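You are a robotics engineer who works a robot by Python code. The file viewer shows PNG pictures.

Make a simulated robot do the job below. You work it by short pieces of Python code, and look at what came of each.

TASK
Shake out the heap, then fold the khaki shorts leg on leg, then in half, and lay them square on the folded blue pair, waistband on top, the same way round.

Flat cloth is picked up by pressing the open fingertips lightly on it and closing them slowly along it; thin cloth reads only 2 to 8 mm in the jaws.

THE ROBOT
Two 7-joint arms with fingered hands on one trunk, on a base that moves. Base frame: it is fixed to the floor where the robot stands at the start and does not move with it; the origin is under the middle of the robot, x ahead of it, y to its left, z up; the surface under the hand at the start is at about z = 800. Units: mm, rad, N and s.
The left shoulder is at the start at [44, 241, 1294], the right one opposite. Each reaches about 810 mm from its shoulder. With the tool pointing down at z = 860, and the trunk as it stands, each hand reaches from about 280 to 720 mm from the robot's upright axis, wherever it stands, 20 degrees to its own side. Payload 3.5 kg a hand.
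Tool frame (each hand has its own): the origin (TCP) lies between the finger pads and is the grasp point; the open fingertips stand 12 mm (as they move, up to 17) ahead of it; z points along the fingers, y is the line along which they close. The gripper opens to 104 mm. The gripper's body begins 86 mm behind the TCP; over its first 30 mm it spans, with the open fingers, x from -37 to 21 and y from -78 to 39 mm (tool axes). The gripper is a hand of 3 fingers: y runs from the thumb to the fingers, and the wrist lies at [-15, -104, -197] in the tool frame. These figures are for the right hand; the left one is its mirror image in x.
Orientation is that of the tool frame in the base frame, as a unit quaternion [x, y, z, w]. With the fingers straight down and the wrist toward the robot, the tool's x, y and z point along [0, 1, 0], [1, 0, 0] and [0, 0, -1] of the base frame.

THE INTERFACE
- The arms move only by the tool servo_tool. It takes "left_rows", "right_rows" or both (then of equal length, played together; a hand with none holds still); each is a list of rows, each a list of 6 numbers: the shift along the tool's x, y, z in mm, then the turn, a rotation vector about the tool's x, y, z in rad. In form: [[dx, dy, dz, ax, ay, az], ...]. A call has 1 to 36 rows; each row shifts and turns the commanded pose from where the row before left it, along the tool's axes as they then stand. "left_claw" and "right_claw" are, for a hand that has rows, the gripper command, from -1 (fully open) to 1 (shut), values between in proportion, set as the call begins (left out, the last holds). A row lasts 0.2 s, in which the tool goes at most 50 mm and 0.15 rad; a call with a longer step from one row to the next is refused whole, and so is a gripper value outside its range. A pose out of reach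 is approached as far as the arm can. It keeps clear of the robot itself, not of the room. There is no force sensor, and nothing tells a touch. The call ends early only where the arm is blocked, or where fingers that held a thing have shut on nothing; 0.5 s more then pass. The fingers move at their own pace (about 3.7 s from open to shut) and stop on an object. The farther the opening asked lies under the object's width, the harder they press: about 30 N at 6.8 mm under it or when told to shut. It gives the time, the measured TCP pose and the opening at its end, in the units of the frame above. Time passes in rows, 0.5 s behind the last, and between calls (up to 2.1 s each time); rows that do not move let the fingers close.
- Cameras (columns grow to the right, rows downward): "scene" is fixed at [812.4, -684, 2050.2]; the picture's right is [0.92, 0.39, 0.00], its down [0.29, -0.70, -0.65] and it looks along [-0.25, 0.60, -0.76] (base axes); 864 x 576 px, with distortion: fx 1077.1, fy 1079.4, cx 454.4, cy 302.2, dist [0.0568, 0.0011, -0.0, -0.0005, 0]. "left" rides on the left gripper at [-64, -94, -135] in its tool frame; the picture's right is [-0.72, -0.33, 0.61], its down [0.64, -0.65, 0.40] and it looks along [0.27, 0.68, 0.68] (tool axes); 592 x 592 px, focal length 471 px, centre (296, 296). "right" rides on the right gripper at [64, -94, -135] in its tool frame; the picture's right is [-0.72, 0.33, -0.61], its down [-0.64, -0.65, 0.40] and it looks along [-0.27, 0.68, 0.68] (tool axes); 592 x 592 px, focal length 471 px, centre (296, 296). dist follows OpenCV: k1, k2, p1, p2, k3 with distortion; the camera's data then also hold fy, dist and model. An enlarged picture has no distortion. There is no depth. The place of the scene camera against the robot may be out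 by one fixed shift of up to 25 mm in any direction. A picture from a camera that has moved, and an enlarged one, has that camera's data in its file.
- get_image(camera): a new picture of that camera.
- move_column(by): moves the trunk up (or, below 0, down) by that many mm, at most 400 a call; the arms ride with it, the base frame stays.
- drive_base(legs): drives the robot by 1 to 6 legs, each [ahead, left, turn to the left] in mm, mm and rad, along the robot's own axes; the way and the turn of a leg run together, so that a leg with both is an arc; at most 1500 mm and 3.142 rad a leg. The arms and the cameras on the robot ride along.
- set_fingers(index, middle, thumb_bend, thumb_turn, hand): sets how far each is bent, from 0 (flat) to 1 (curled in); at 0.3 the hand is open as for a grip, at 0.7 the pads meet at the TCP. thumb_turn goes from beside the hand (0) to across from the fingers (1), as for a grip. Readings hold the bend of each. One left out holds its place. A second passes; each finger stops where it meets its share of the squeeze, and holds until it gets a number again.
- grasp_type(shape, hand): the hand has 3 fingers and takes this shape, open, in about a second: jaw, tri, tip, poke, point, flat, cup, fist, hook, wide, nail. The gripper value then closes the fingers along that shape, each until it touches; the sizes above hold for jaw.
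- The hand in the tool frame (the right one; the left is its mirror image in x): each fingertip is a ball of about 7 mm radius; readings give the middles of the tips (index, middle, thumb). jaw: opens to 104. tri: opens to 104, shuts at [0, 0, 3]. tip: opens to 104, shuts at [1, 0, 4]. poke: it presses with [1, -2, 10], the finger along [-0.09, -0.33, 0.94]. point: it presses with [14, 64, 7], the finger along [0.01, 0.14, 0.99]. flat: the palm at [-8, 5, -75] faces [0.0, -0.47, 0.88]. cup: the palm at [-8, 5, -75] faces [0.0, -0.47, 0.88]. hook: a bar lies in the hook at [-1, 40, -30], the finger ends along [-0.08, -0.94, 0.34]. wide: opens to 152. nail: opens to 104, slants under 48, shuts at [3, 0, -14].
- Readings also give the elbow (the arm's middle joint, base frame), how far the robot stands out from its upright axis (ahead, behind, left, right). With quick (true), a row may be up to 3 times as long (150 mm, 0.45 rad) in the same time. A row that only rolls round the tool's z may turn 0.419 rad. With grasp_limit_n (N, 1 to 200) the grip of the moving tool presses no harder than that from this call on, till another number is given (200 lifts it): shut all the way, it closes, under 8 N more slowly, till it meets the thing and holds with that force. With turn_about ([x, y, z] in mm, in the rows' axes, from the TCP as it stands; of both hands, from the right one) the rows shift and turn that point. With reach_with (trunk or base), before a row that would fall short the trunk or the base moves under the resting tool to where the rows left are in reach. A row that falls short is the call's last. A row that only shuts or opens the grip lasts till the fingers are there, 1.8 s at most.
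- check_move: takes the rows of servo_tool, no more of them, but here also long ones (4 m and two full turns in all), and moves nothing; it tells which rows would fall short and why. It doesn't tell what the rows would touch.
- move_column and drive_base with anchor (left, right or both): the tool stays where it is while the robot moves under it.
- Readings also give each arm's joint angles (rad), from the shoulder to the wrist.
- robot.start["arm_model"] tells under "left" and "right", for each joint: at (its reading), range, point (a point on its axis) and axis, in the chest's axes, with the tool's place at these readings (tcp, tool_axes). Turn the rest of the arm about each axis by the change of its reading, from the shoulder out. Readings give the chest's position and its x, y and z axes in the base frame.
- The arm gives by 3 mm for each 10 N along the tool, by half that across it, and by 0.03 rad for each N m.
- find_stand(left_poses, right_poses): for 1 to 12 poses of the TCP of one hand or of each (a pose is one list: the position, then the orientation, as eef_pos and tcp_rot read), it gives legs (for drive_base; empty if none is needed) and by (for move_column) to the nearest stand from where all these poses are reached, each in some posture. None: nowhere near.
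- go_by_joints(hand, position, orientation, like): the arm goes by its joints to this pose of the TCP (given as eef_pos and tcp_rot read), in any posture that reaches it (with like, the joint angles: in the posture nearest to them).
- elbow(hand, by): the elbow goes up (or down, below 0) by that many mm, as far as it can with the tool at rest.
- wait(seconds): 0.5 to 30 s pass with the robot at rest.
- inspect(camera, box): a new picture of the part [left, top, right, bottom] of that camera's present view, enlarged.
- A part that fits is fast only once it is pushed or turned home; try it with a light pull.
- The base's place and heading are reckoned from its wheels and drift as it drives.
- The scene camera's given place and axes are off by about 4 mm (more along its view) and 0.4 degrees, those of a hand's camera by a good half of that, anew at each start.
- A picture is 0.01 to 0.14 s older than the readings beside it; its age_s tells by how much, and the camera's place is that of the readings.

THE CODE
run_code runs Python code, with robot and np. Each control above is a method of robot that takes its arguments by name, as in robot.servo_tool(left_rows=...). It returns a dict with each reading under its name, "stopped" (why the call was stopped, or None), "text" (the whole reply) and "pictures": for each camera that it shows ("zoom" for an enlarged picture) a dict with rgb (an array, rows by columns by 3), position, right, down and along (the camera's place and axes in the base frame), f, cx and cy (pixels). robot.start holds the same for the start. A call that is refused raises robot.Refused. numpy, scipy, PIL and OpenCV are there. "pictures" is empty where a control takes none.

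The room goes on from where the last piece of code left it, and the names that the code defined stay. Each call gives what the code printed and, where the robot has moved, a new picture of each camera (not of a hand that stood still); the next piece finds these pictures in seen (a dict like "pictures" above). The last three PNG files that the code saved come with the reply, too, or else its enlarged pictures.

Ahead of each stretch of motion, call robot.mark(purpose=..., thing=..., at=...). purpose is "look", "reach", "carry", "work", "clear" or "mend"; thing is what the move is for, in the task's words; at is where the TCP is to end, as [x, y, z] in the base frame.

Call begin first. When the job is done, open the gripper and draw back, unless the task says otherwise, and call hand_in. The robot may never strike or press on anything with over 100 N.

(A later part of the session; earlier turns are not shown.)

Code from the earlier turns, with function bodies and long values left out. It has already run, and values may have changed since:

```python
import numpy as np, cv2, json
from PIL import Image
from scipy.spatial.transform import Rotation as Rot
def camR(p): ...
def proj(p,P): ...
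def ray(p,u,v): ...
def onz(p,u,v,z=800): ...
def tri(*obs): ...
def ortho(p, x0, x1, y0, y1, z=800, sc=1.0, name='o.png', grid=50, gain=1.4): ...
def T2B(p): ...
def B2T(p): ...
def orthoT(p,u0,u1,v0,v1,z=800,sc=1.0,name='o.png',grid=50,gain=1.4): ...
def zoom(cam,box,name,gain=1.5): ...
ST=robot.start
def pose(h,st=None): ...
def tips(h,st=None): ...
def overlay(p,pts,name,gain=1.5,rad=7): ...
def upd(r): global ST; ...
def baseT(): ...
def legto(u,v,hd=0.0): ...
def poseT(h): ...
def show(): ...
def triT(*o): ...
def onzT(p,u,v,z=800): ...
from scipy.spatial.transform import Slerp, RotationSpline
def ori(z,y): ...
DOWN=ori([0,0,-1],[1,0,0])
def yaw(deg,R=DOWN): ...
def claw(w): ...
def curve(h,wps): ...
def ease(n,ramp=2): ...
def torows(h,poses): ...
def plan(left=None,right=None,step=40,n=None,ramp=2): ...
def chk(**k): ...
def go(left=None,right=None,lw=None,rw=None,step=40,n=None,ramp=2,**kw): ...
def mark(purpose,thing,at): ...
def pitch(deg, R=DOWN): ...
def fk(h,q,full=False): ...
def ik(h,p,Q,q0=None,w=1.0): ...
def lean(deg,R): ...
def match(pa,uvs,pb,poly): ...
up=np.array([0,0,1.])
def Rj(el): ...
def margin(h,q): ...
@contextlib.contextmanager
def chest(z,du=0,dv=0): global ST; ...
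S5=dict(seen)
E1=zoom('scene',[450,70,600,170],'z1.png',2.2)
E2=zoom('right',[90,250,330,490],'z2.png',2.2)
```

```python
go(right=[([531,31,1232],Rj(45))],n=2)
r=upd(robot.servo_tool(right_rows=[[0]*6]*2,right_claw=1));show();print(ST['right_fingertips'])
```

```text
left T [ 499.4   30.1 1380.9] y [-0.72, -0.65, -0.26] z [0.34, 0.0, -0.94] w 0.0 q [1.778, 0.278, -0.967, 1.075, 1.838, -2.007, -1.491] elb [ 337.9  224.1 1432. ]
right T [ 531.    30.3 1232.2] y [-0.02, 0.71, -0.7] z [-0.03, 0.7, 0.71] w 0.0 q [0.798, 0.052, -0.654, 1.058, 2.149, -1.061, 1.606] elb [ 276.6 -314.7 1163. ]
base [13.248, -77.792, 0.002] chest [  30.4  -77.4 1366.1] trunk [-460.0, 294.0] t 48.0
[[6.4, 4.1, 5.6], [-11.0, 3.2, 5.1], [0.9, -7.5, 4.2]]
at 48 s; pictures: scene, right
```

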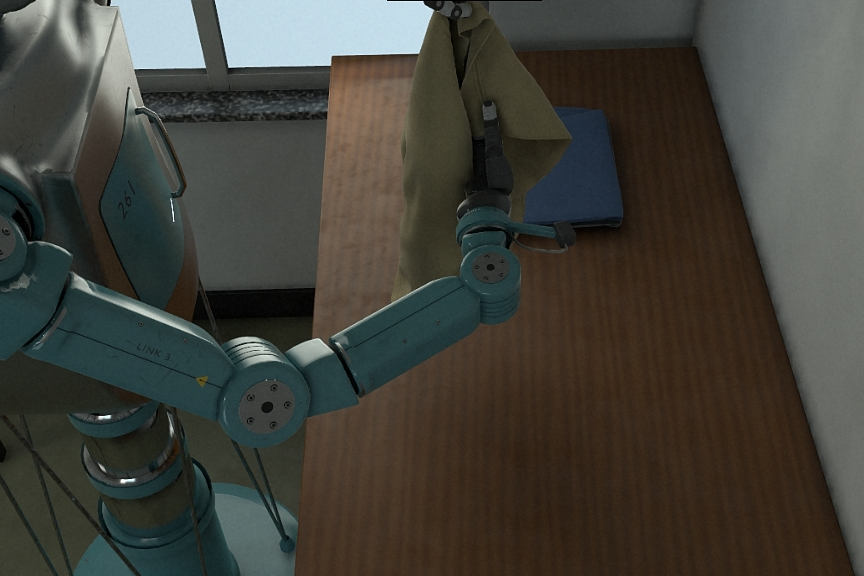

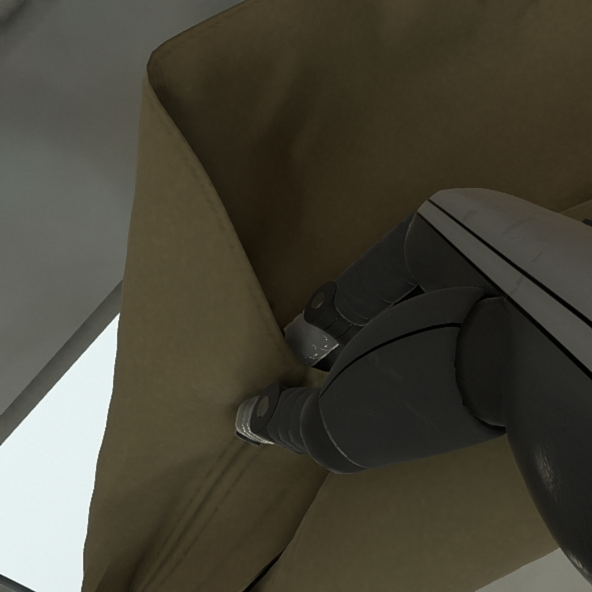

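```python
az=np.radians(92);hz=np.array([np.cos(az),np.sin(az),0])
wp=[([535,-30,1255],Rj(35)),([535,-80,1305],Rj(15)),([530,-105,1375],Rj(-5))]
t=robot.check_move(**plan(right=wp))['text'];print(t)
if t.startswith('every'):
    mark('work','khaki shorts: open them by the waistband end',[530,-105,1375])
    go(right=wp,step=25);show()
```

```text
every row is in reach
right fingertips at the last pose, as now bent (base frame): [[528.0, 134.0, 1371.0], [513.0, 127.0, 1373.0], [524.0, 132.0, 1384.0]]
left T [ 499.2   28.4 1381.6] y [-0.72, -0.64, -0.26] z [0.34, -0.0, -0.94] w 0.0 q [1.782, 0.274, -0.965, 1.072, 1.841, -2.007, -1.494] elb [ 338.8  223.7 1432. ]
right T [ 530.1 -103.  1375.9] y [-0.0, -0.1, -1.0] z [-0.04, 0.99, -0.1] w 0.0 q [1.51, 0.478, -0.915, 1.34, 1.902, -1.522, 2.463] elb [ 331.5 -434.7 1355. ]
base [13.248, -77.792, 0.002] chest [  30.5  -77.4 1365. ] trunk [-460.0, 294.0] t 52.1
at 52 s; pictures: scene, right
```

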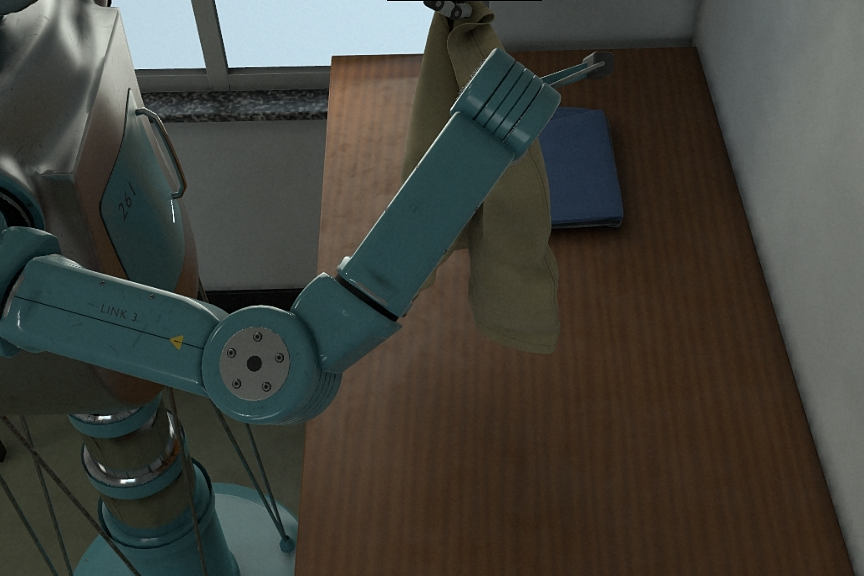

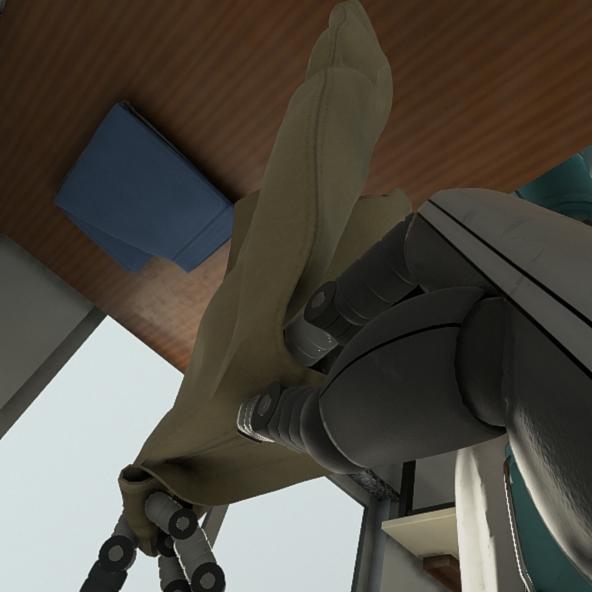

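```python
mark('work','khaki shorts: hang them from the waistband end',[530,-103,1520])
upd(robot.move_column(by=140))
mark('clear','khaki shorts: left hand lets go of the middle',[499,28,1520])
r=upd(robot.servo_tool(left_rows=[[0]*6]*2,left_claw=claw(52)));show()
```

```text
left T [ 499.2   29.8 1520.9] y [-0.72, -0.64, -0.26] z [0.34, 0.0, -0.94] w 51.7 q [1.765, 0.248, -0.974, 0.995, 1.813, -2.016, -1.545] elb [ 328.3  215.3 1577. ]
right T [ 530.8 -104.3 1515.2] y [-0.0, -0.09, -1.0] z [-0.04, 1.0, -0.09] w 0.0 q [1.37, 0.346, -0.651, 1.274, 1.688, -1.695, 2.457] elb [ 329.6 -403.  1468. ]
base [13.248, -77.792, 0.002] chest [  19.9  -77.4 1505.3] trunk [-600.0, 154.0] t 56.5
at 57 s; pictures: scene, right, left
```

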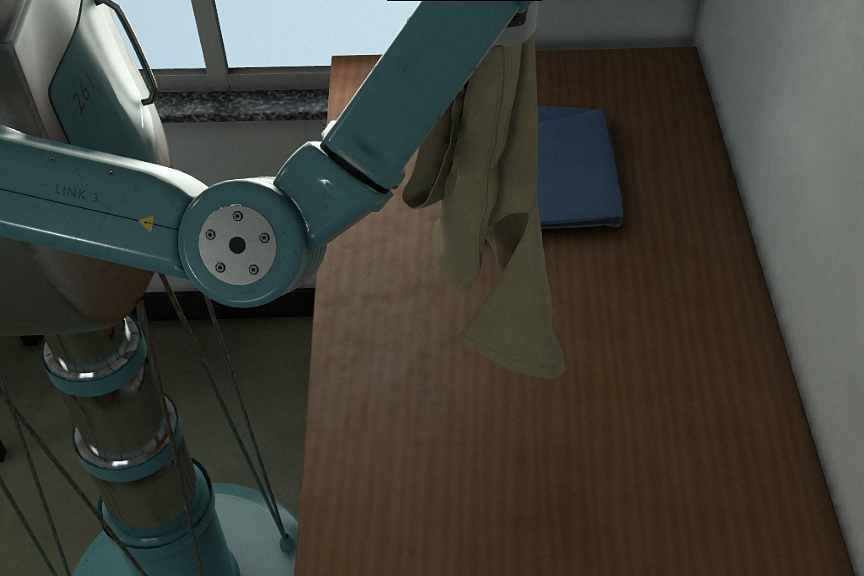

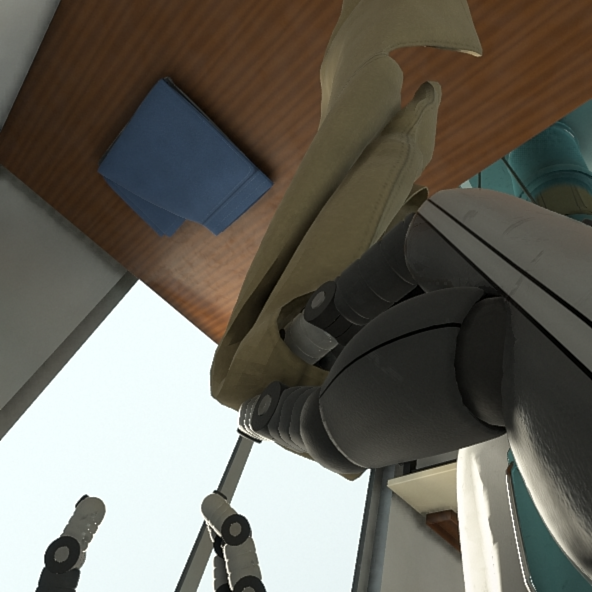

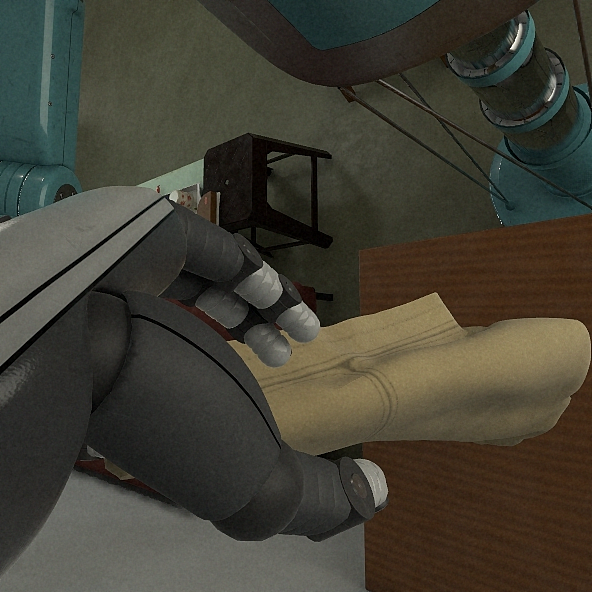

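```python
def hold(phi,ln):  # z leans toward azimuth phi by ln from straight down; right hand: x points down/away from phi
    a=np.radians(phi);l=np.radians(ln);d=np.array([np.cos(a),np.sin(a),0])
    return ori(d*np.sin(l)-up*np.cos(l),np.cross(up,d))
wpR=[([530,-110,1512],ori([0,.85,-.5],[.7,-.35,-.6])),([520,-120,1500],ori([0.1,.5,-.85],[1,0,0])),([520,-120,1490],ori([0.2,.3,-.93],[.5,.87,.3])),([520,-110,1490],hold(25,35)),([520,-100,1490],hold(60,45))]
q=None
for p,Q in wpR:
    q,e=ik('right',np.array(p),Q,q);print(np.round(q,2).tolist(),round(e,1),fk('right',q,True)[2][5],fk('right',q,True)[2][3])
RLpre=ori([0.35,-0.8,-0.5],[0.9,0.4,0])
wpL=[([500,110,1500],lean(20,yaw(-110))),([500,200,1380],ori([.3,-.3,-.9],[.6,-.8,0])),([520,190,1240],RLpre)]
q=None
for p,Q in wpL:
    q,e=ik('left',np.array(p),Q,q);print(np.round(q,2).tolist(),round(e,1))
a=plan(left=wpL,right=wpR);print(len(a['left_rows']));print(robot.check_move(**a)['text'])
```

```text
[1.45, 0.45, -0.82, 1.63, 1.3, -1.59, 2.06] 0.0 [ 445.2 -248.2 1666.2] [ 322.9 -427.9 1489.8]
[1.52, 0.54, -1.0, 1.85, 1.07, -1.45, 1.41] 0.0 [ 396.2 -227.2 1652.4] [ 313.1 -451.2 1506.8]
[1.39, 0.54, -0.84, 1.69, 1.43, -1.19, -0.0] 0.0 [ 445.  -271.5 1636.6] [ 309.8 -454.  1473.1]
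[1.45, 0.4, -0.82, 1.5, 1.65, -1.43, -1.15] 0.0 [ 472.7 -247.3 1660.2] [ 327.6 -415.  1489.4]
[1.44, 0.25, -0.69, 1.09, 1.89, -1.72, -1.92] 0.0 [ 545.9 -263.8 1640.1] [ 338.5 -372.4 1486.8]
[1.59, 0.62, -0.87, 1.38, 1.82, -1.77, -1.14] 0.0
[1.06, 1.28, -0.92, 1.81, 2.0, -0.79, -0.67] 0.0
[1.03, 1.27, -1.54, 1.87, 2.84, 0.2, -0.26] 0.0
38
Traceback (most recent call last):
  File "code30", line 14, in <module>
    a=plan(left=wpL,right=wpR);print(len(a['left_rows']));print(robot.check_move(**a)['text'])
                                                                ~~~~~~~~~~~~~~~~^^^^^
Refused: the rows must be a list of 1 to 36 entries
at 57 s; pictures: none, as the robot has not moved
```

```python
wpR=[([525,-115,1512],ori([0,.85,-.5],[.7,-.35,-.6])),([510,-120,1500],ori([0.15,.55,-.82],[1,0.15,0])),([495,-120,1490],hold(20,30)),([480,-110,1490],hold(78,45))]
q=None
for p,Q in wpR:
    q,e=ik('right',np.array(p),Q,q);print(np.round(q,2).tolist(),round(e,1),fk('right',q,True)[2][5],fk('right',q,True)[2][3])
RLpre=ori([0.0,-0.92,-0.4],[1,0,0])
wpL=[([495,100,1490],lean(15,yaw(-110))),([490,160,1380],ori([.1,-.45,-.88],[.7,-.6,0.3])),([490,150,1240],RLpre)]
q=None
for p,Q in wpL:
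    q,e=ik('left',np.array(p),Q,q);print(np.round(q,2).tolist(),round(e,1))
a=plan(left=wpL,right=wpR,step=43);print(len(a['left_rows']));print(robot.check_move(**{k:v[:36] for k,v in a.items()})['text'])
```

```text
[1.44, 0.46, -0.81, 1.65, 1.31, -1.6, 2.07] 0.0 [ 440.2 -253.2 1666.2] [ 320.8 -432.9 1487.9]
[1.45, 0.61, -0.96, 1.97, 1.02, -1.33, 1.37] 0.0 [ 379.8 -243.6 1633.6] [ 302.3 -470.5 1489.3]
[1.43, 0.41, -0.77, 1.6, 1.6, -1.52, -0.95] 0.0 [ 450.2 -247.4 1668.3] [ 326.3 -417.8 1484.1]
[1.44, 0.18, -0.61, 1.01, 1.95, -1.99, -2.08] 0.0 [ 555.3 -257.8 1640.1] [ 341.4 -353.5 1487.1]
[1.59, 0.58, -0.89, 1.33, 1.85, -1.79, -1.11] 0.0
[1.09, 1.22, -0.95, 1.83, 1.95, -0.8, -0.26] 0.0
[0.53, 1.11, -0.86, 1.65, 2.44, -0.45, -0.12] 0.0
37
every row is in reach
left fingertips at the last pose, as now bent (base frame): [[415.0, 350.0, 1249.0], [412.0, 356.0, 1233.0], [352.0, 326.0, 1242.0]]
right fingertips at the last pose, as now bent (base frame): [[478.0, 99.0, 1483.0], [478.0, 112.0, 1495.0], [489.0, 104.0, 1488.0]]
at 60 s; pictures: scene
```

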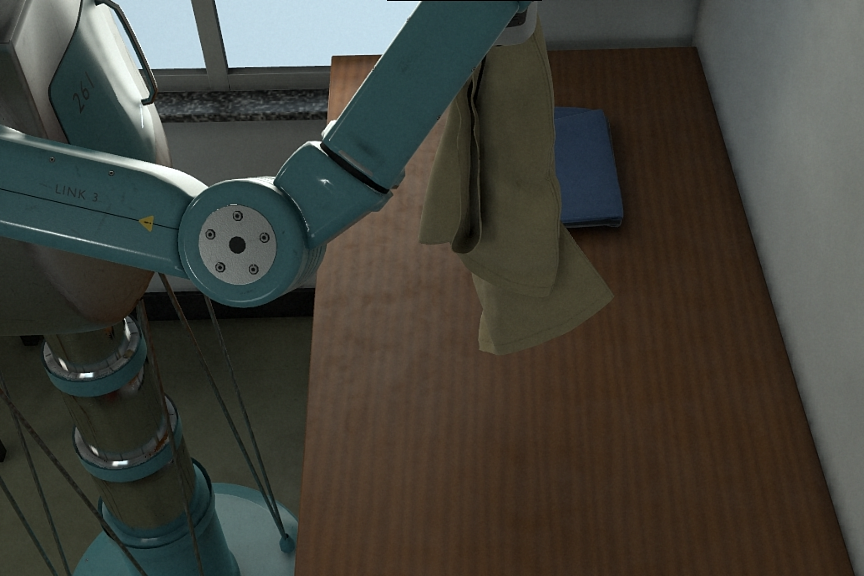

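```python
wpR[-1]=([480,-110,1470],hold(76,45));wpR[-2]=([495,-120,1482],hold(20,30))
wpL[-1]=([500,150,1220],RLpre)
mark('reach','khaki shorts, other end of the waistband',[500,150,1220])
go(left=wpL,right=wpR,n=36,ramp=1);show()
```

```text
left T [ 500.4  149.6 1219.5] y [1.0, 0.0, 0.0] z [0.0, -0.92, -0.4] w 51.6 q [0.469, 1.012, -0.768, 1.553, 2.367, -0.506, -0.124] elb [ 134.7  409.2 1356. ]
right T [ 479.9 -110.  1471. ] y [-0.97, 0.24, -0.01] z [0.17, 0.69, -0.71] w 0.0 q [1.45, 0.284, -0.817, 1.091, 2.093, -1.841, -2.117] elb [ 336.5 -380.8 1488. ]
base [13.248, -77.792, 0.002] chest [  19.6  -77.6 1505.5] trunk [-600.0, 154.0] t 67.7
at 68 s; pictures: scene, right, left
```

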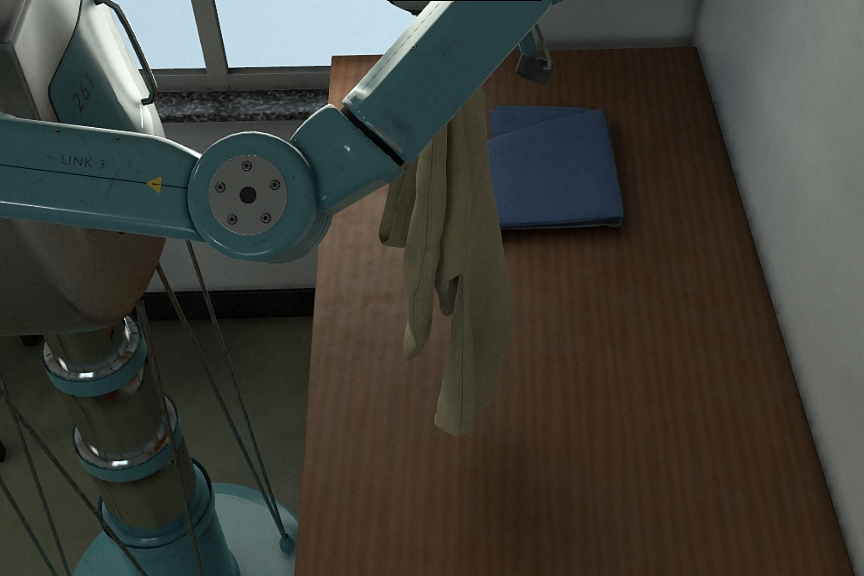

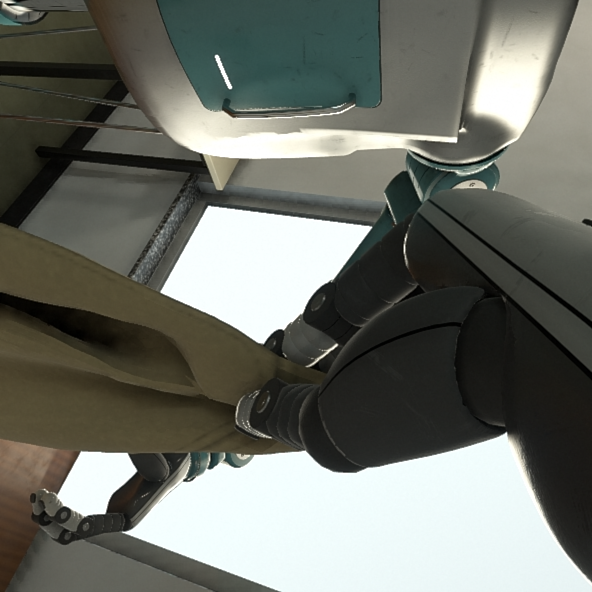

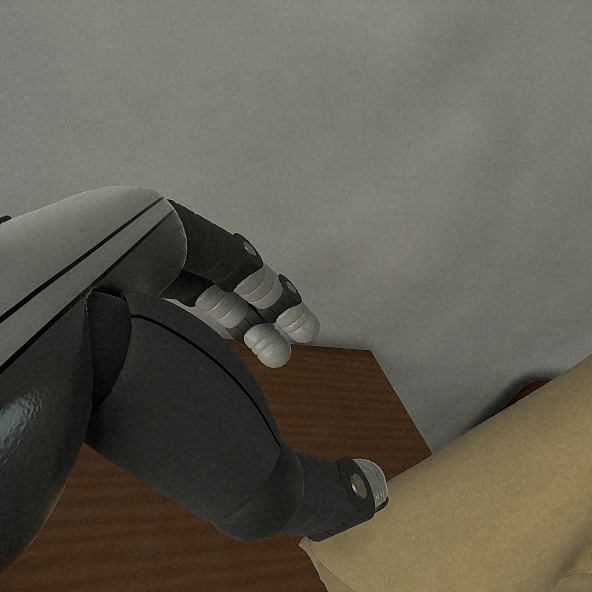

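```python
r=upd(robot.wait(seconds=2))
G=[robot.get_image(camera=c)['pictures'][c] for c in('scene','left','right')]
G1=zoom('scene',[340,60,640,450],'z1.png',1.9)
Image.fromarray(G[1]['rgb']).save('z2.png');Image.fromarray(G[2]['rgb']).save('z3.png')
```

```text
at 73 s; pictures: scene, z1.png, z2.png, z3.png
```

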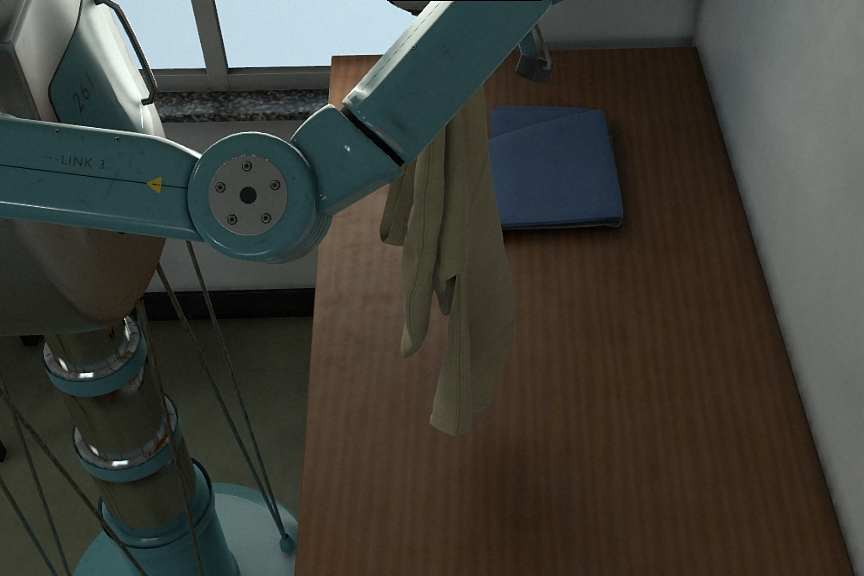

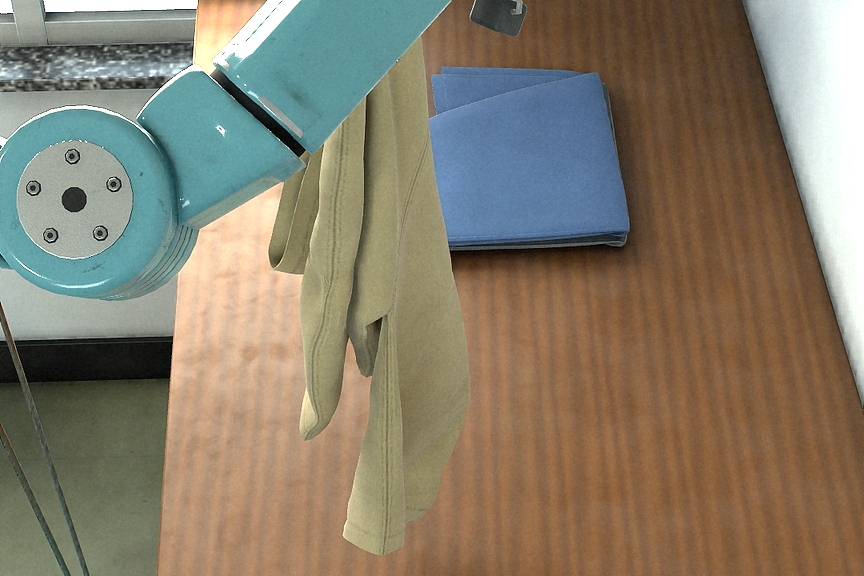

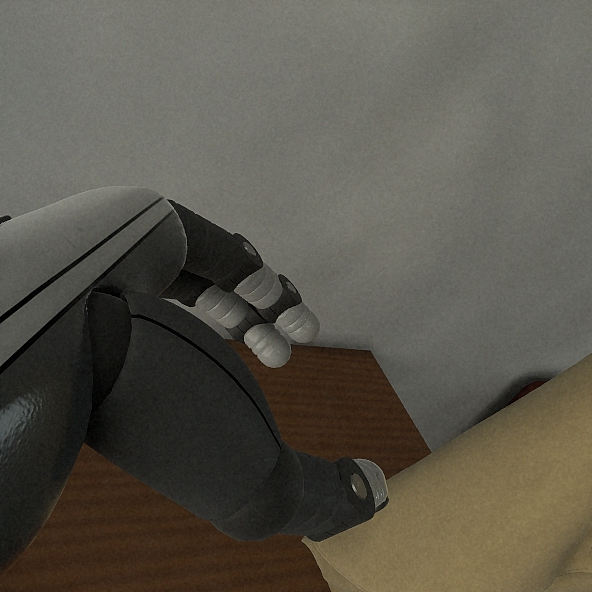

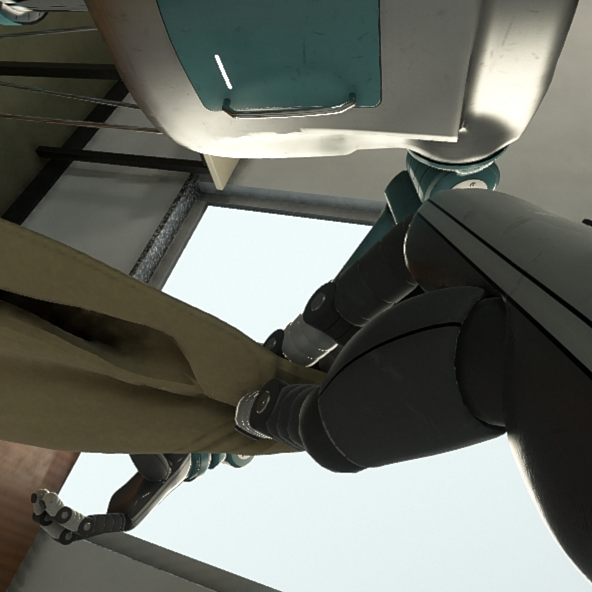

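```python
print(onzT(G[0],395,243,1135))
RL2=ori([0.15,-0.95,-0.28],[1,0.15,0])
wpR=[([560,-110,1470],hold(30,38))];wpL=[([410,120,1190],RL2)]
t=robot.check_move(**plan(left=wpL,right=wpR,n=12,ramp=4))['text'];print(t)
if t.startswith('every'):
    mark('reach','khaki shorts, other end of the waistband',[410,120,1190])
    go(left=wpL,right=wpR,n=12,ramp=4);show()
```

```text
[ 413.5  -81.3 1135. ]
every row is in reach
left fingertips at the last pose, as now bent (base frame): [[352.0, 294.0, 1195.0], [350.0, 298.0, 1179.0], [295.0, 259.0, 1189.0]]
right fingertips at the last pose, as now bent (base frame): [[548.0, 136.0, 1462.0], [559.0, 143.0, 1474.0], [559.0, 131.0, 1466.0]]
left T [ 409.8  120.2 1190.3] y [0.99, 0.15, -0.0] z [0.15, -0.95, -0.28] w 51.6 q [-0.157, 0.948, -0.382, 1.885, 2.424, -0.26, -0.304] elb [  33.3  402.  1320. ]
right T [ 559.9 -110.1 1470.1] y [-0.5, 0.87, 0.0] z [0.53, 0.31, -0.79] w 0.0 q [1.478, 0.391, -0.927, 1.299, 1.759, -1.353, -1.438] elb [ 329.4 -410.6 1496. ]
base [13.248, -77.792, 0.002] chest [  19.9  -77.5 1506.4] trunk [-600.0, 154.0] t 75.4
at 76 s; pictures: scene, right, left
```

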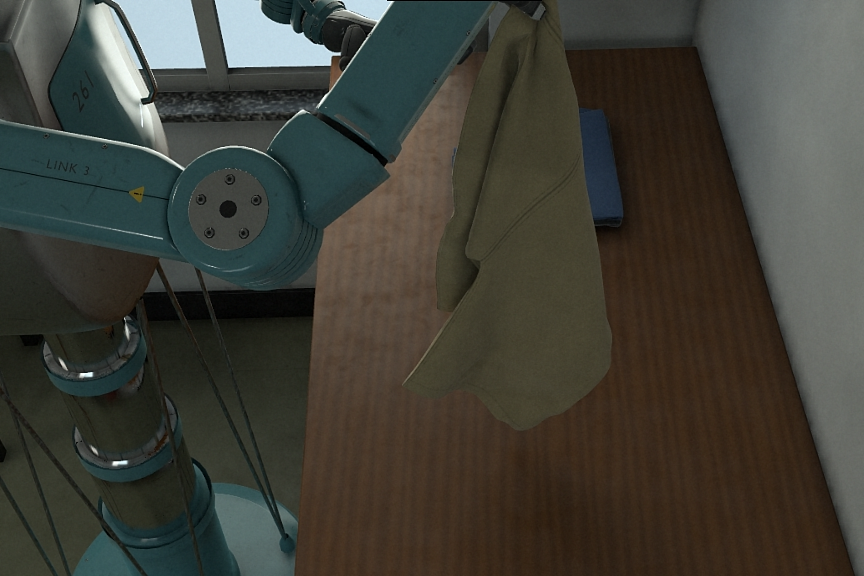

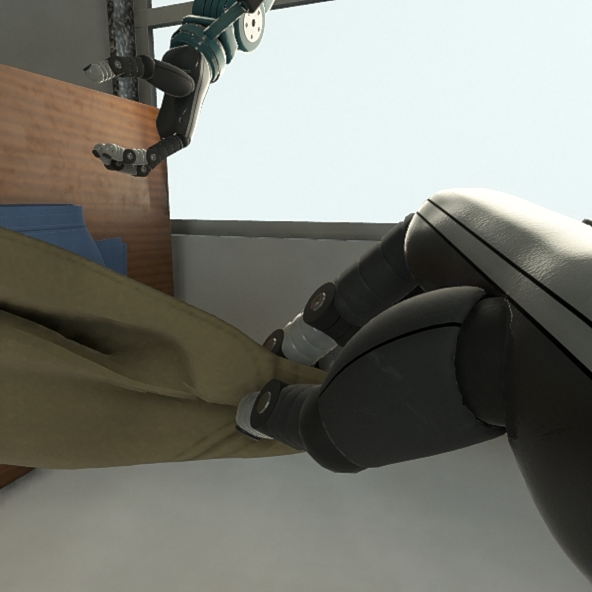

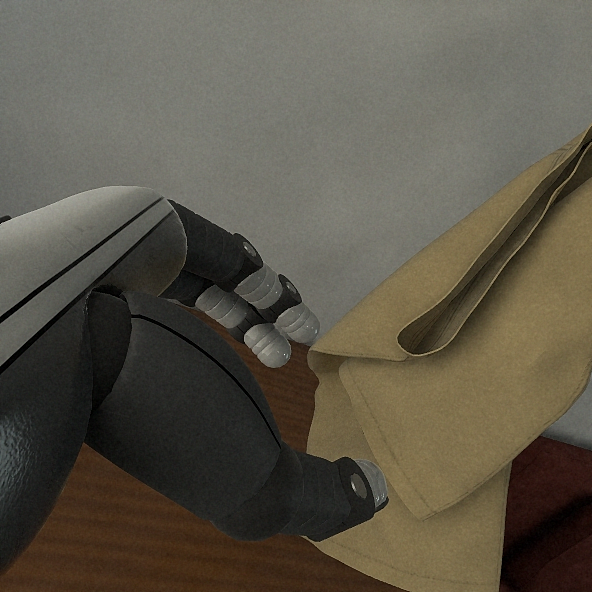

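```python
H0=zoom('left',[290,120,592,422],'z1.png',1.6)
H1=zoom('left',[360,280,480,400],'z2.png',1.6)
H2=zoom('scene',[380,60,640,450],'z3.png',1.9)
o,d=ray(H1,250,370);o=B2T(o);d=B2T(d);pr=poseT('right')[0]
for t in range(280,420,20): P=o+d*t;print(t,P,np.linalg.norm(P-pr).round(),proj(H2,T2B(P))[0])
```

```text
280 [ 471.3   25.6 1178.9] 333.0 [330.1 136. ]
300 [ 483.6   11.9 1171. ] 332.0 [345.8 154.2]
320 [ 495.9   -1.7 1163.1] 332.0 [361.5 172.4]
340 [ 508.2  -15.4 1155.1] 333.0 [377.3 190.8]
360 [ 520.5  -29.  1147.2] 335.0 [393.1 209.2]
380 [ 532.8  -42.6 1139.3] 339.0 [409.  227.6]
400 [ 545.1  -56.3 1131.4] 343.0 [425.  246.2]
at 79 s; pictures: z1.png, z2.png, z3.png
```

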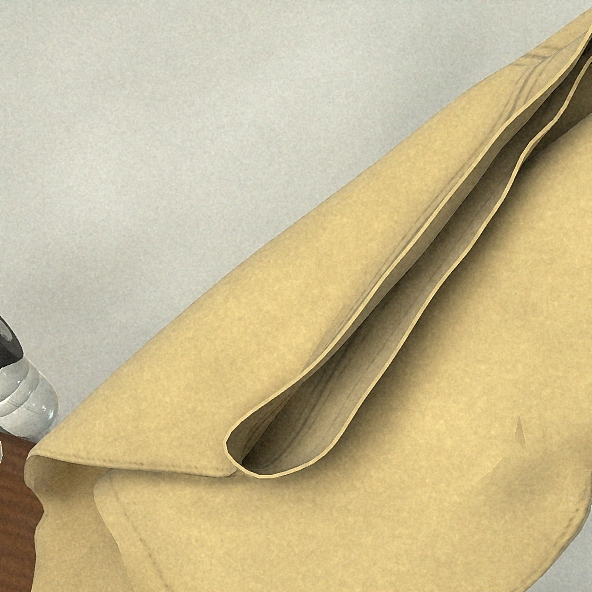

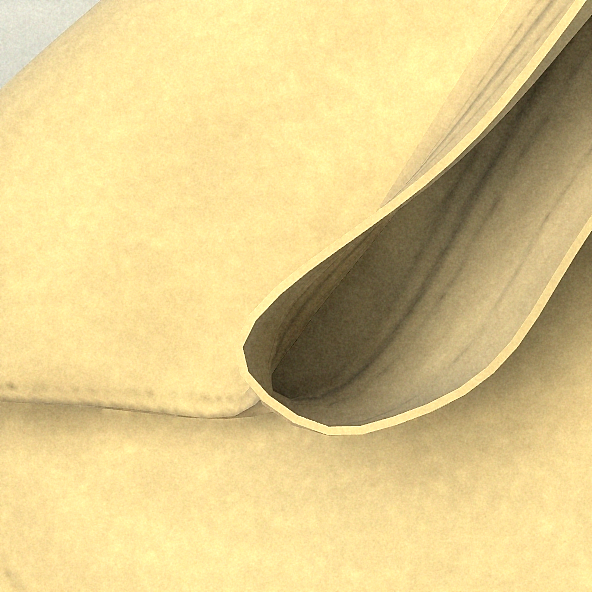

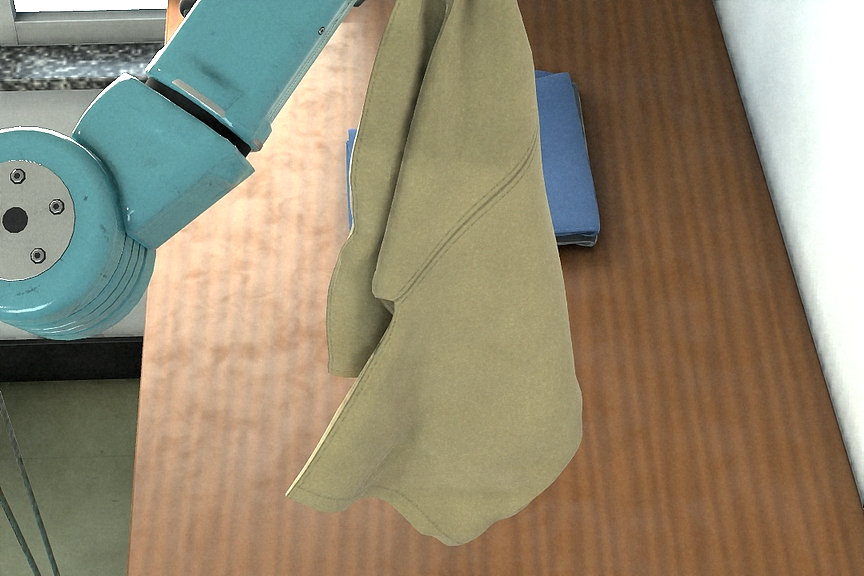

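```python
def horiz(azd,pit,side=1):
    a=np.radians(azd);p=np.radians(pit);d=np.array([np.cos(a),np.sin(a),0])
    return ori(d*np.cos(p)-up*np.sin(p),side*np.cross(up,d))
wpL=[([462,45,1170],horiz(-55,15))]
t=robot.check_move(**plan(left=wpL+[([545,-55,1150],horiz(-55,15))]))['text'];print(t)
if t.startswith('every'):
    mark('reach','khaki shorts, other end of the waistband',[462,45,1170])
    go(left=wpL,lw=56,step=30);show()
    H3=zoom('left',[290,280,592,582],'z1.png',1.5)
```

```text
every row is in reach
left fingertips at the last pose, as now bent (base frame): [[539.0, 204.0, 1155.0], [536.0, 206.0, 1138.0], [504.0, 147.0, 1149.0]]
left T [ 462.3   44.5 1169.9] y [0.82, 0.57, 0.01] z [0.55, -0.79, -0.26] w 55.4 q [0.01, 0.642, -0.717, 1.936, 2.33, 0.496, -0.382] elb [  60.3  329.  1254. ]
right T [ 559.8 -110.3 1470.1] y [-0.5, 0.87, 0.0] z [0.53, 0.31, -0.79] w 0.0 q [1.478, 0.391, -0.925, 1.299, 1.759, -1.353, -1.438] elb [ 329.4 -410.6 1496. ]
base [13.248, -77.792, 0.002] chest [  19.9  -77.8 1506.4] trunk [-600.0, 154.0] t 83.4
at 83 s; pictures: scene, left, z1.png
```

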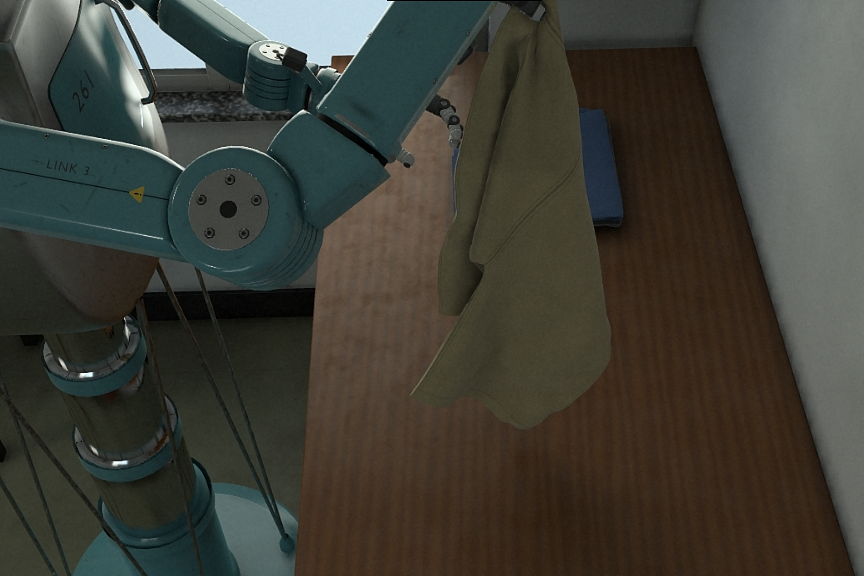

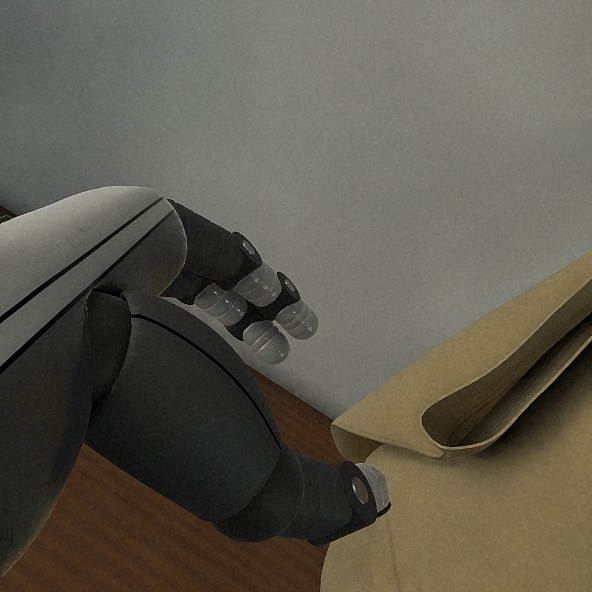

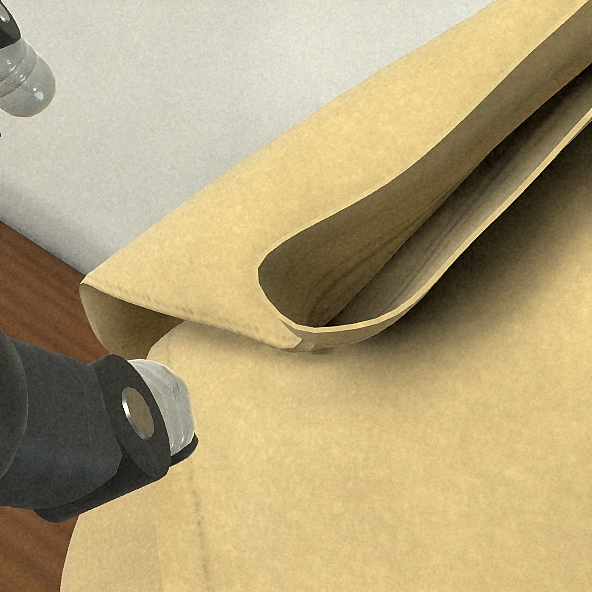

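```python
print('loop vertex',triT((H1,245,345),(H3,259,268)))
print('loop vertex2',triT((H1,330,430),(H3,318,330)))
print('side seam knee',triT((H1,228,415),(H3,292,347)))
print('apex',triT((H0,31,457),(H3,83,283)))
polyA=[(259,268),(285,240),(330,215),(390,183),(440,135),(520,60),(590,0)]
polyB=[(259,268),(265,295),(295,325),(320,330),(370,324),(410,305),(470,245),(540,178),(592,118)]
print('far panel');match(H1,[(262,315),(320,255),(385,210),(470,135),(560,30)],H3,polyA)
print('near panel');match(H1,[(268,400),(400,418),(490,372),(540,305),(585,235)],H3,polyB)
```

```text
loop vertex (array([ 520.1,  -23.8, 1152.3]), [0.9, 0.9])
loop vertex2 (array([ 517. ,  -46. , 1146.8]), [2.3, 2.3])
side seam knee (array([ 551.8,  -67.1, 1117.7]), [0.8, 0.8])
apex (array([ 625. ,  -31.1, 1041.6]), [0.8, 0.8])
far panel
(262, 315) [267.7 258.7] (array([ 522. ,  -24.5, 1156.1]), [0.0, 0.0])
(320, 255) [303.5 229.7] (array([ 523.1,  -26.1, 1168.2]), [0.1, 0.1])
(385, 210) [342.3 208.4] (array([ 522.3,  -28.7, 1179.4]), [0.0, 0.0])
(470, 135) [399.  174.4] (array([ 524.9,  -33.8, 1194.3]), [0.0, 0.0])
(560, 30) [458.5 117.7] (array([ 526.8,  -34.6, 1213.7]), [0.1, 0.1])
near panel
(268, 400) [292.7 322.7] (array([ 531.7,  -48.7, 1137. ]), [1.0, 1.0])
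(400, 418) [260.7 275.6] (array([ 471. ,    1.1, 1179.7]), [0.0, 0.0])
(490, 372) [388.5 315.2] (array([ 502.5,  -45.1, 1171.9]), [0.0, 0.0])
(540, 305) [430. 285.] (array([ 508.7,  -50.5, 1181.5]), [0.0, 0.0])
(585, 235) [465.4 249.6] (array([ 513.6,  -52.8, 1192.1]), [0.0, 0.0])
at 83 s; pictures: none, as the robot has not moved
```

```python
Q=horiz(-48,24);zt=Q.as_matrix()[:,2];g=np.array([528,-49,1152.])
mark('reach','khaki shorts, other end of the waistband',g)
go(left=[(g-zt*55,Q),(g-zt*12,Q)],step=20);show()
H4=zoom('left',[220,280,470,530],'z1.png',1.6)
overlay(H4,list(tips('left')),'z1.png',1.6)
```

```text
left T [ 520.6  -40.6 1157. ] y [0.75, 0.67, -0.01] z [0.61, -0.68, -0.4] w 55.4 q [0.291, 0.337, -0.911, 1.733, 2.525, 0.845, -0.672] elb [ 136.9  241.9 1231. ]
right T [ 559.8 -110.2 1470.1] y [-0.5, 0.87, 0.0] z [0.53, 0.31, -0.79] w 0.0 q [1.478, 0.391, -0.925, 1.299, 1.759, -1.353, -1.438] elb [ 329.4 -410.6 1496. ]
base [13.248, -77.792, 0.002] chest [  19.8  -77.6 1506.4] trunk [-600.0, 154.0] t 85.3
at 85 s; pictures: scene, left, z1.png
```

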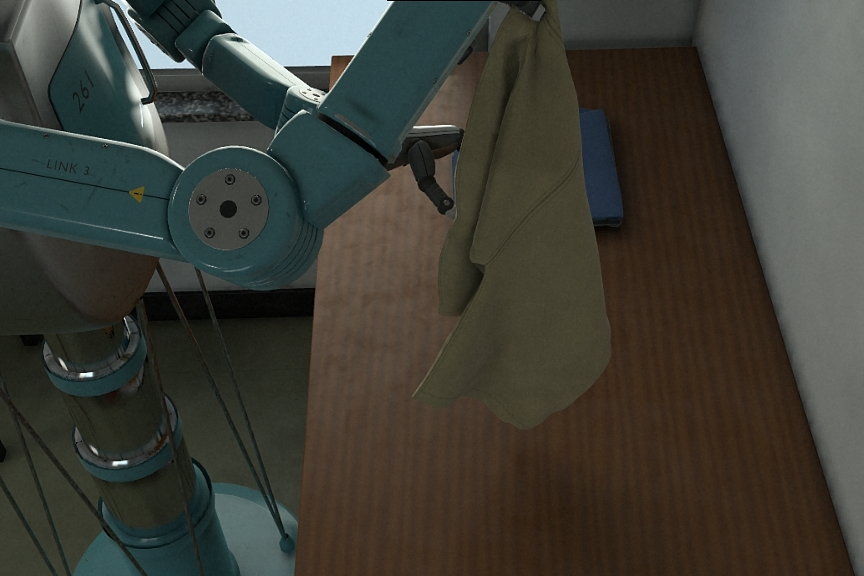

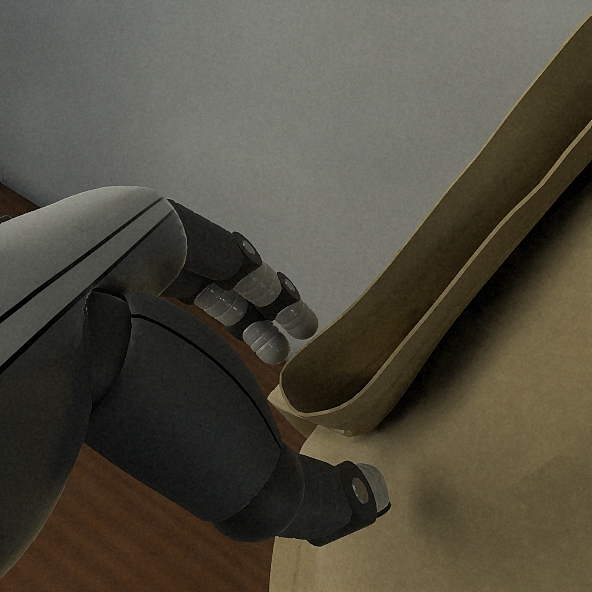

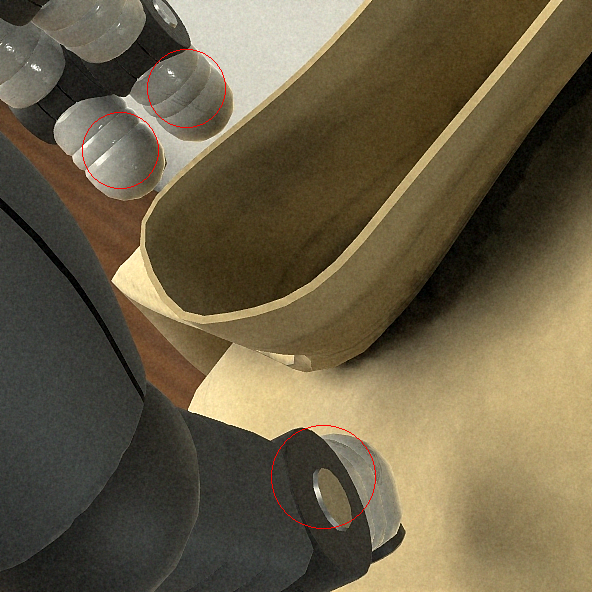

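```python
pl,Ql=poseT('left')
for n,a,b in(('vertex',(259,268),(144,228)),('seam rim',(300,328),(190,319)),('knee',(292,347),(303,369))):
    P,e=triT((H3,*a),(H4,*b));print(n,P,e,'tool',Ql.inv().apply(P-pl))
```

```text
vertex [ 527.8  -28.1 1148.6] [0.4, 0.4] tool [ 9.4 13.7 -0.8]
seam rim [ 516.9  -41.9 1146.8] [0.1, 0.1] tool [ 9.9 -3.6  2.8]
knee [ 554.7  -69.1 1116.4] [0.4, 0.4] tool [19.4  6.6 56.6]
at 85 s; pictures: none, as the robot has not moved
```

```python
g=pl+Ql.apply([-4,3,21])
go(left=[(g,Ql)],n=2)
r=upd(robot.servo_tool(left_rows=[[0]*6]*2,left_claw=1));show();print(ST['left_fingertips'])
```

```text
left T [ 536.6  -54.1 1152.1] y [0.74, 0.67, -0.01] z [0.61, -0.68, -0.41] w 0.0 q [0.332, 0.279, -0.916, 1.639, 2.515, 0.82, -0.663] elb [ 149.9  224.9 1231. ]
right T [ 559.7 -110.1 1470.1] y [-0.5, 0.87, 0.0] z [0.53, 0.31, -0.79] w 0.0 q [1.478, 0.391, -0.925, 1.299, 1.759, -1.353, -1.438] elb [ 329.4 -410.6 1495. ]
base [13.248, -77.792, 0.002] chest [  19.6  -77.5 1506.4] trunk [-600.0, 154.0] t 89.3
[[-5.9, 1.4, 3.7], [12.1, -0.3, 3.6], [0.1, -10.3, 4.4]]
at 90 s; pictures: scene, left
```

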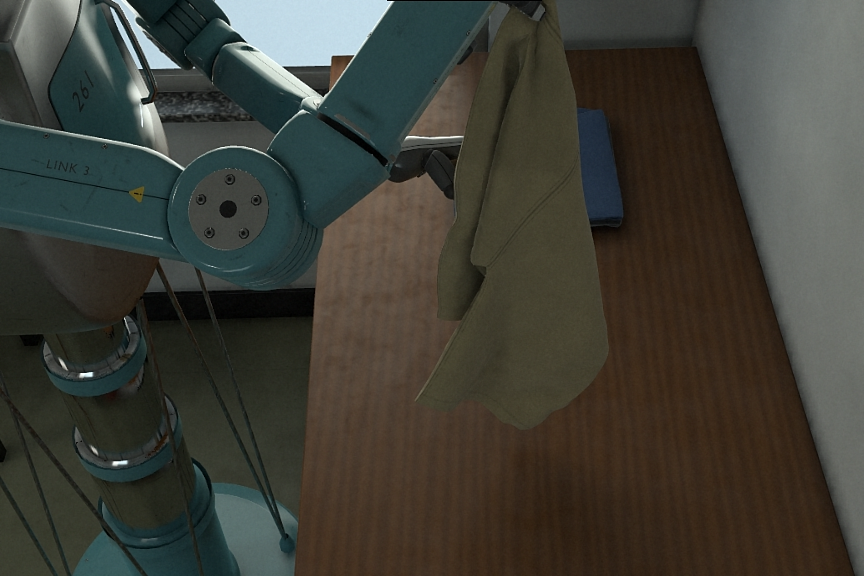

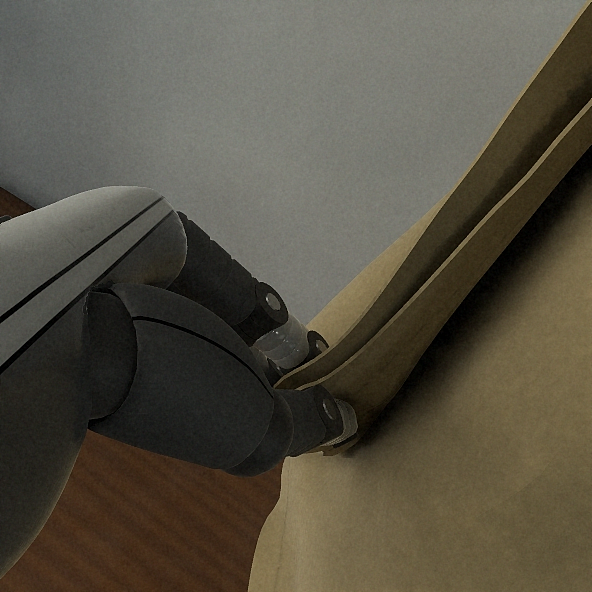

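```python
pl,Ql=poseT('left');pr,Qr=poseT('right')
c0=(pl+pr)/2;c1=np.array([520,-80,1390.])
wpL=[];wpR=[]
sl=Slerp([0,1],Rot.concatenate([Ql,DOWN]));sr=Slerp([0,1],Rot.concatenate([Qr,hold(60,45)]))
d0=(pl-pr)/np.linalg.norm(pl-pr)
for f in(.25,.5,.75,1):
    ang=np.arccos(d0[1]);d=(np.sin((1-f)*ang)*d0+np.sin(f*ang)*np.array([0,1,0]))/np.sin(ang)
    c=c0*(1-f)+c1*f;L=316 if f<1 else 320
    wpL.append((c+d*L/2,sl(f)));wpR.append((c-d*L/2,sr(f)))
t=robot.check_move(**plan(left=wpL,right=wpR,step=35))['text'];print(t)
if t.startswith('every'):
    mark('work','khaki shorts: spread them by the waistband',wpL[-1][0])
    go(left=wpL,right=wpR,step=35);show()
```

```text
left hand would fall short: row 4, 5, 6, 7, 8, 9, 10, 11, 12, 13, 14 (row 4: joint 5 at its end (1 is at the shoulder); short by 22.0 mm and 0.105 rad; another posture of the arm reaches the last pose; with reach_with the robot looks for a place from which the rows are in reach)
left fingertips at the last pose, as now bent (base frame): [[444.0, 285.0, 1386.0], [433.0, 300.0, 1386.0], [429.0, 285.0, 1386.0]]
right fingertips at the last pose, as now bent (base frame): [[566.0, -1.0, 1381.0], [572.0, 9.0, 1395.0], [578.0, 0.0, 1385.0]]
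at 91 s; pictures: scene
```

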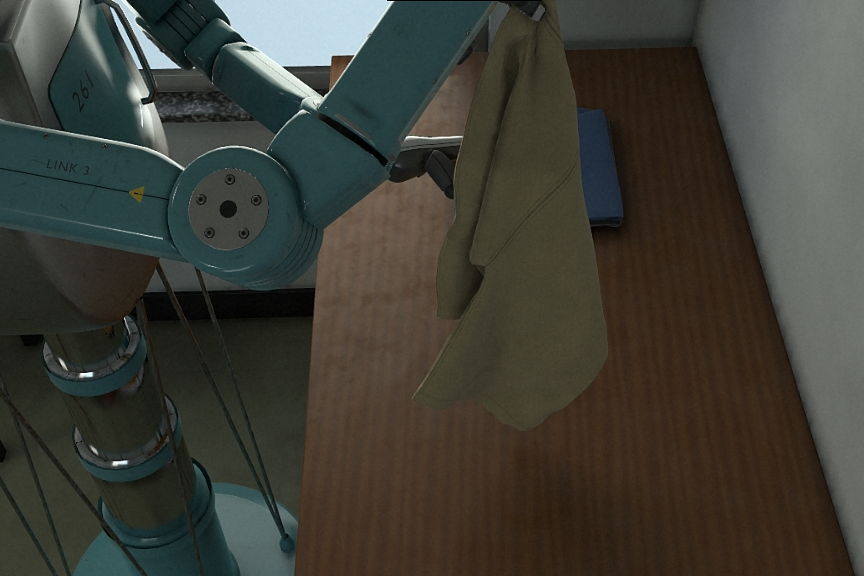

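```python
oL=[horiz(-78,20),horiz(-95,32),horiz(-92,62),DOWN]
wpL2=[(p,o) for (p,_),o in zip(wpL,oL)]
q=None
for p,Q in wpL2:
    q,e=ik('left',np.array(p),Q,q);print(p,np.round(q,2).tolist(),round(e,1))
t=robot.check_move(**plan(left=wpL2,right=wpR,step=35))['text'];print(t)
if t.startswith('every'):
    mark('work','khaki shorts: spread them by the waistband',wpL[-1][0])
    go(left=wpL2,right=wpR,step=35);show()
```

```text
[ 531.2   -2.7 1194.3] [0.68, 0.74, -1.2, 1.65, 2.84, 0.17, -0.53] 0.0
[ 526.7   39.9 1249.2] [1.39, 0.9, -1.85, 1.65, 2.81, -0.13, -0.25] 0.0
[ 523.1   67.9 1316.4] [1.63, 0.93, -1.72, 1.9, 1.18, -0.75, 1.28] 0.0
[ 520.   80. 1390.] [1.94, 0.7, -1.77, 1.87, 1.24, -1.28, 1.24] 0.0
every row is in reach
left fingertips at the last pose, as now bent (base frame): [[444.0, 285.0, 1386.0], [433.0, 300.0, 1386.0], [429.0, 285.0, 1386.0]]
right fingertips at the last pose, as now bent (base frame): [[566.0, -1.0, 1381.0], [572.0, 9.0, 1395.0], [578.0, 0.0, 1385.0]]
left T [ 519.2   80.1 1390.6] y [1.0, 0.0, -0.0] z [-0.0, 0.0, -1.0] w 0.0 q [2.182, 0.627, -2.073, 1.869, 1.367, -1.084, 1.3] elb [ 258.8  320.1 1641. ]
right T [ 518.7 -240.4 1389.4] y [-0.87, 0.5, 0.0] z [0.35, 0.61, -0.71] w 0.0 q [1.243, 0.607, -0.773, 1.189, 2.046, -1.751, -2.21] elb [ 292.8 -473.1 1440. ]
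base [13.248, -77.792, 0.002] chest [  19.6  -77.9 1505.3] trunk [-600.0, 154.0] t 96.2
at 96 s; pictures: scene, right, left
```

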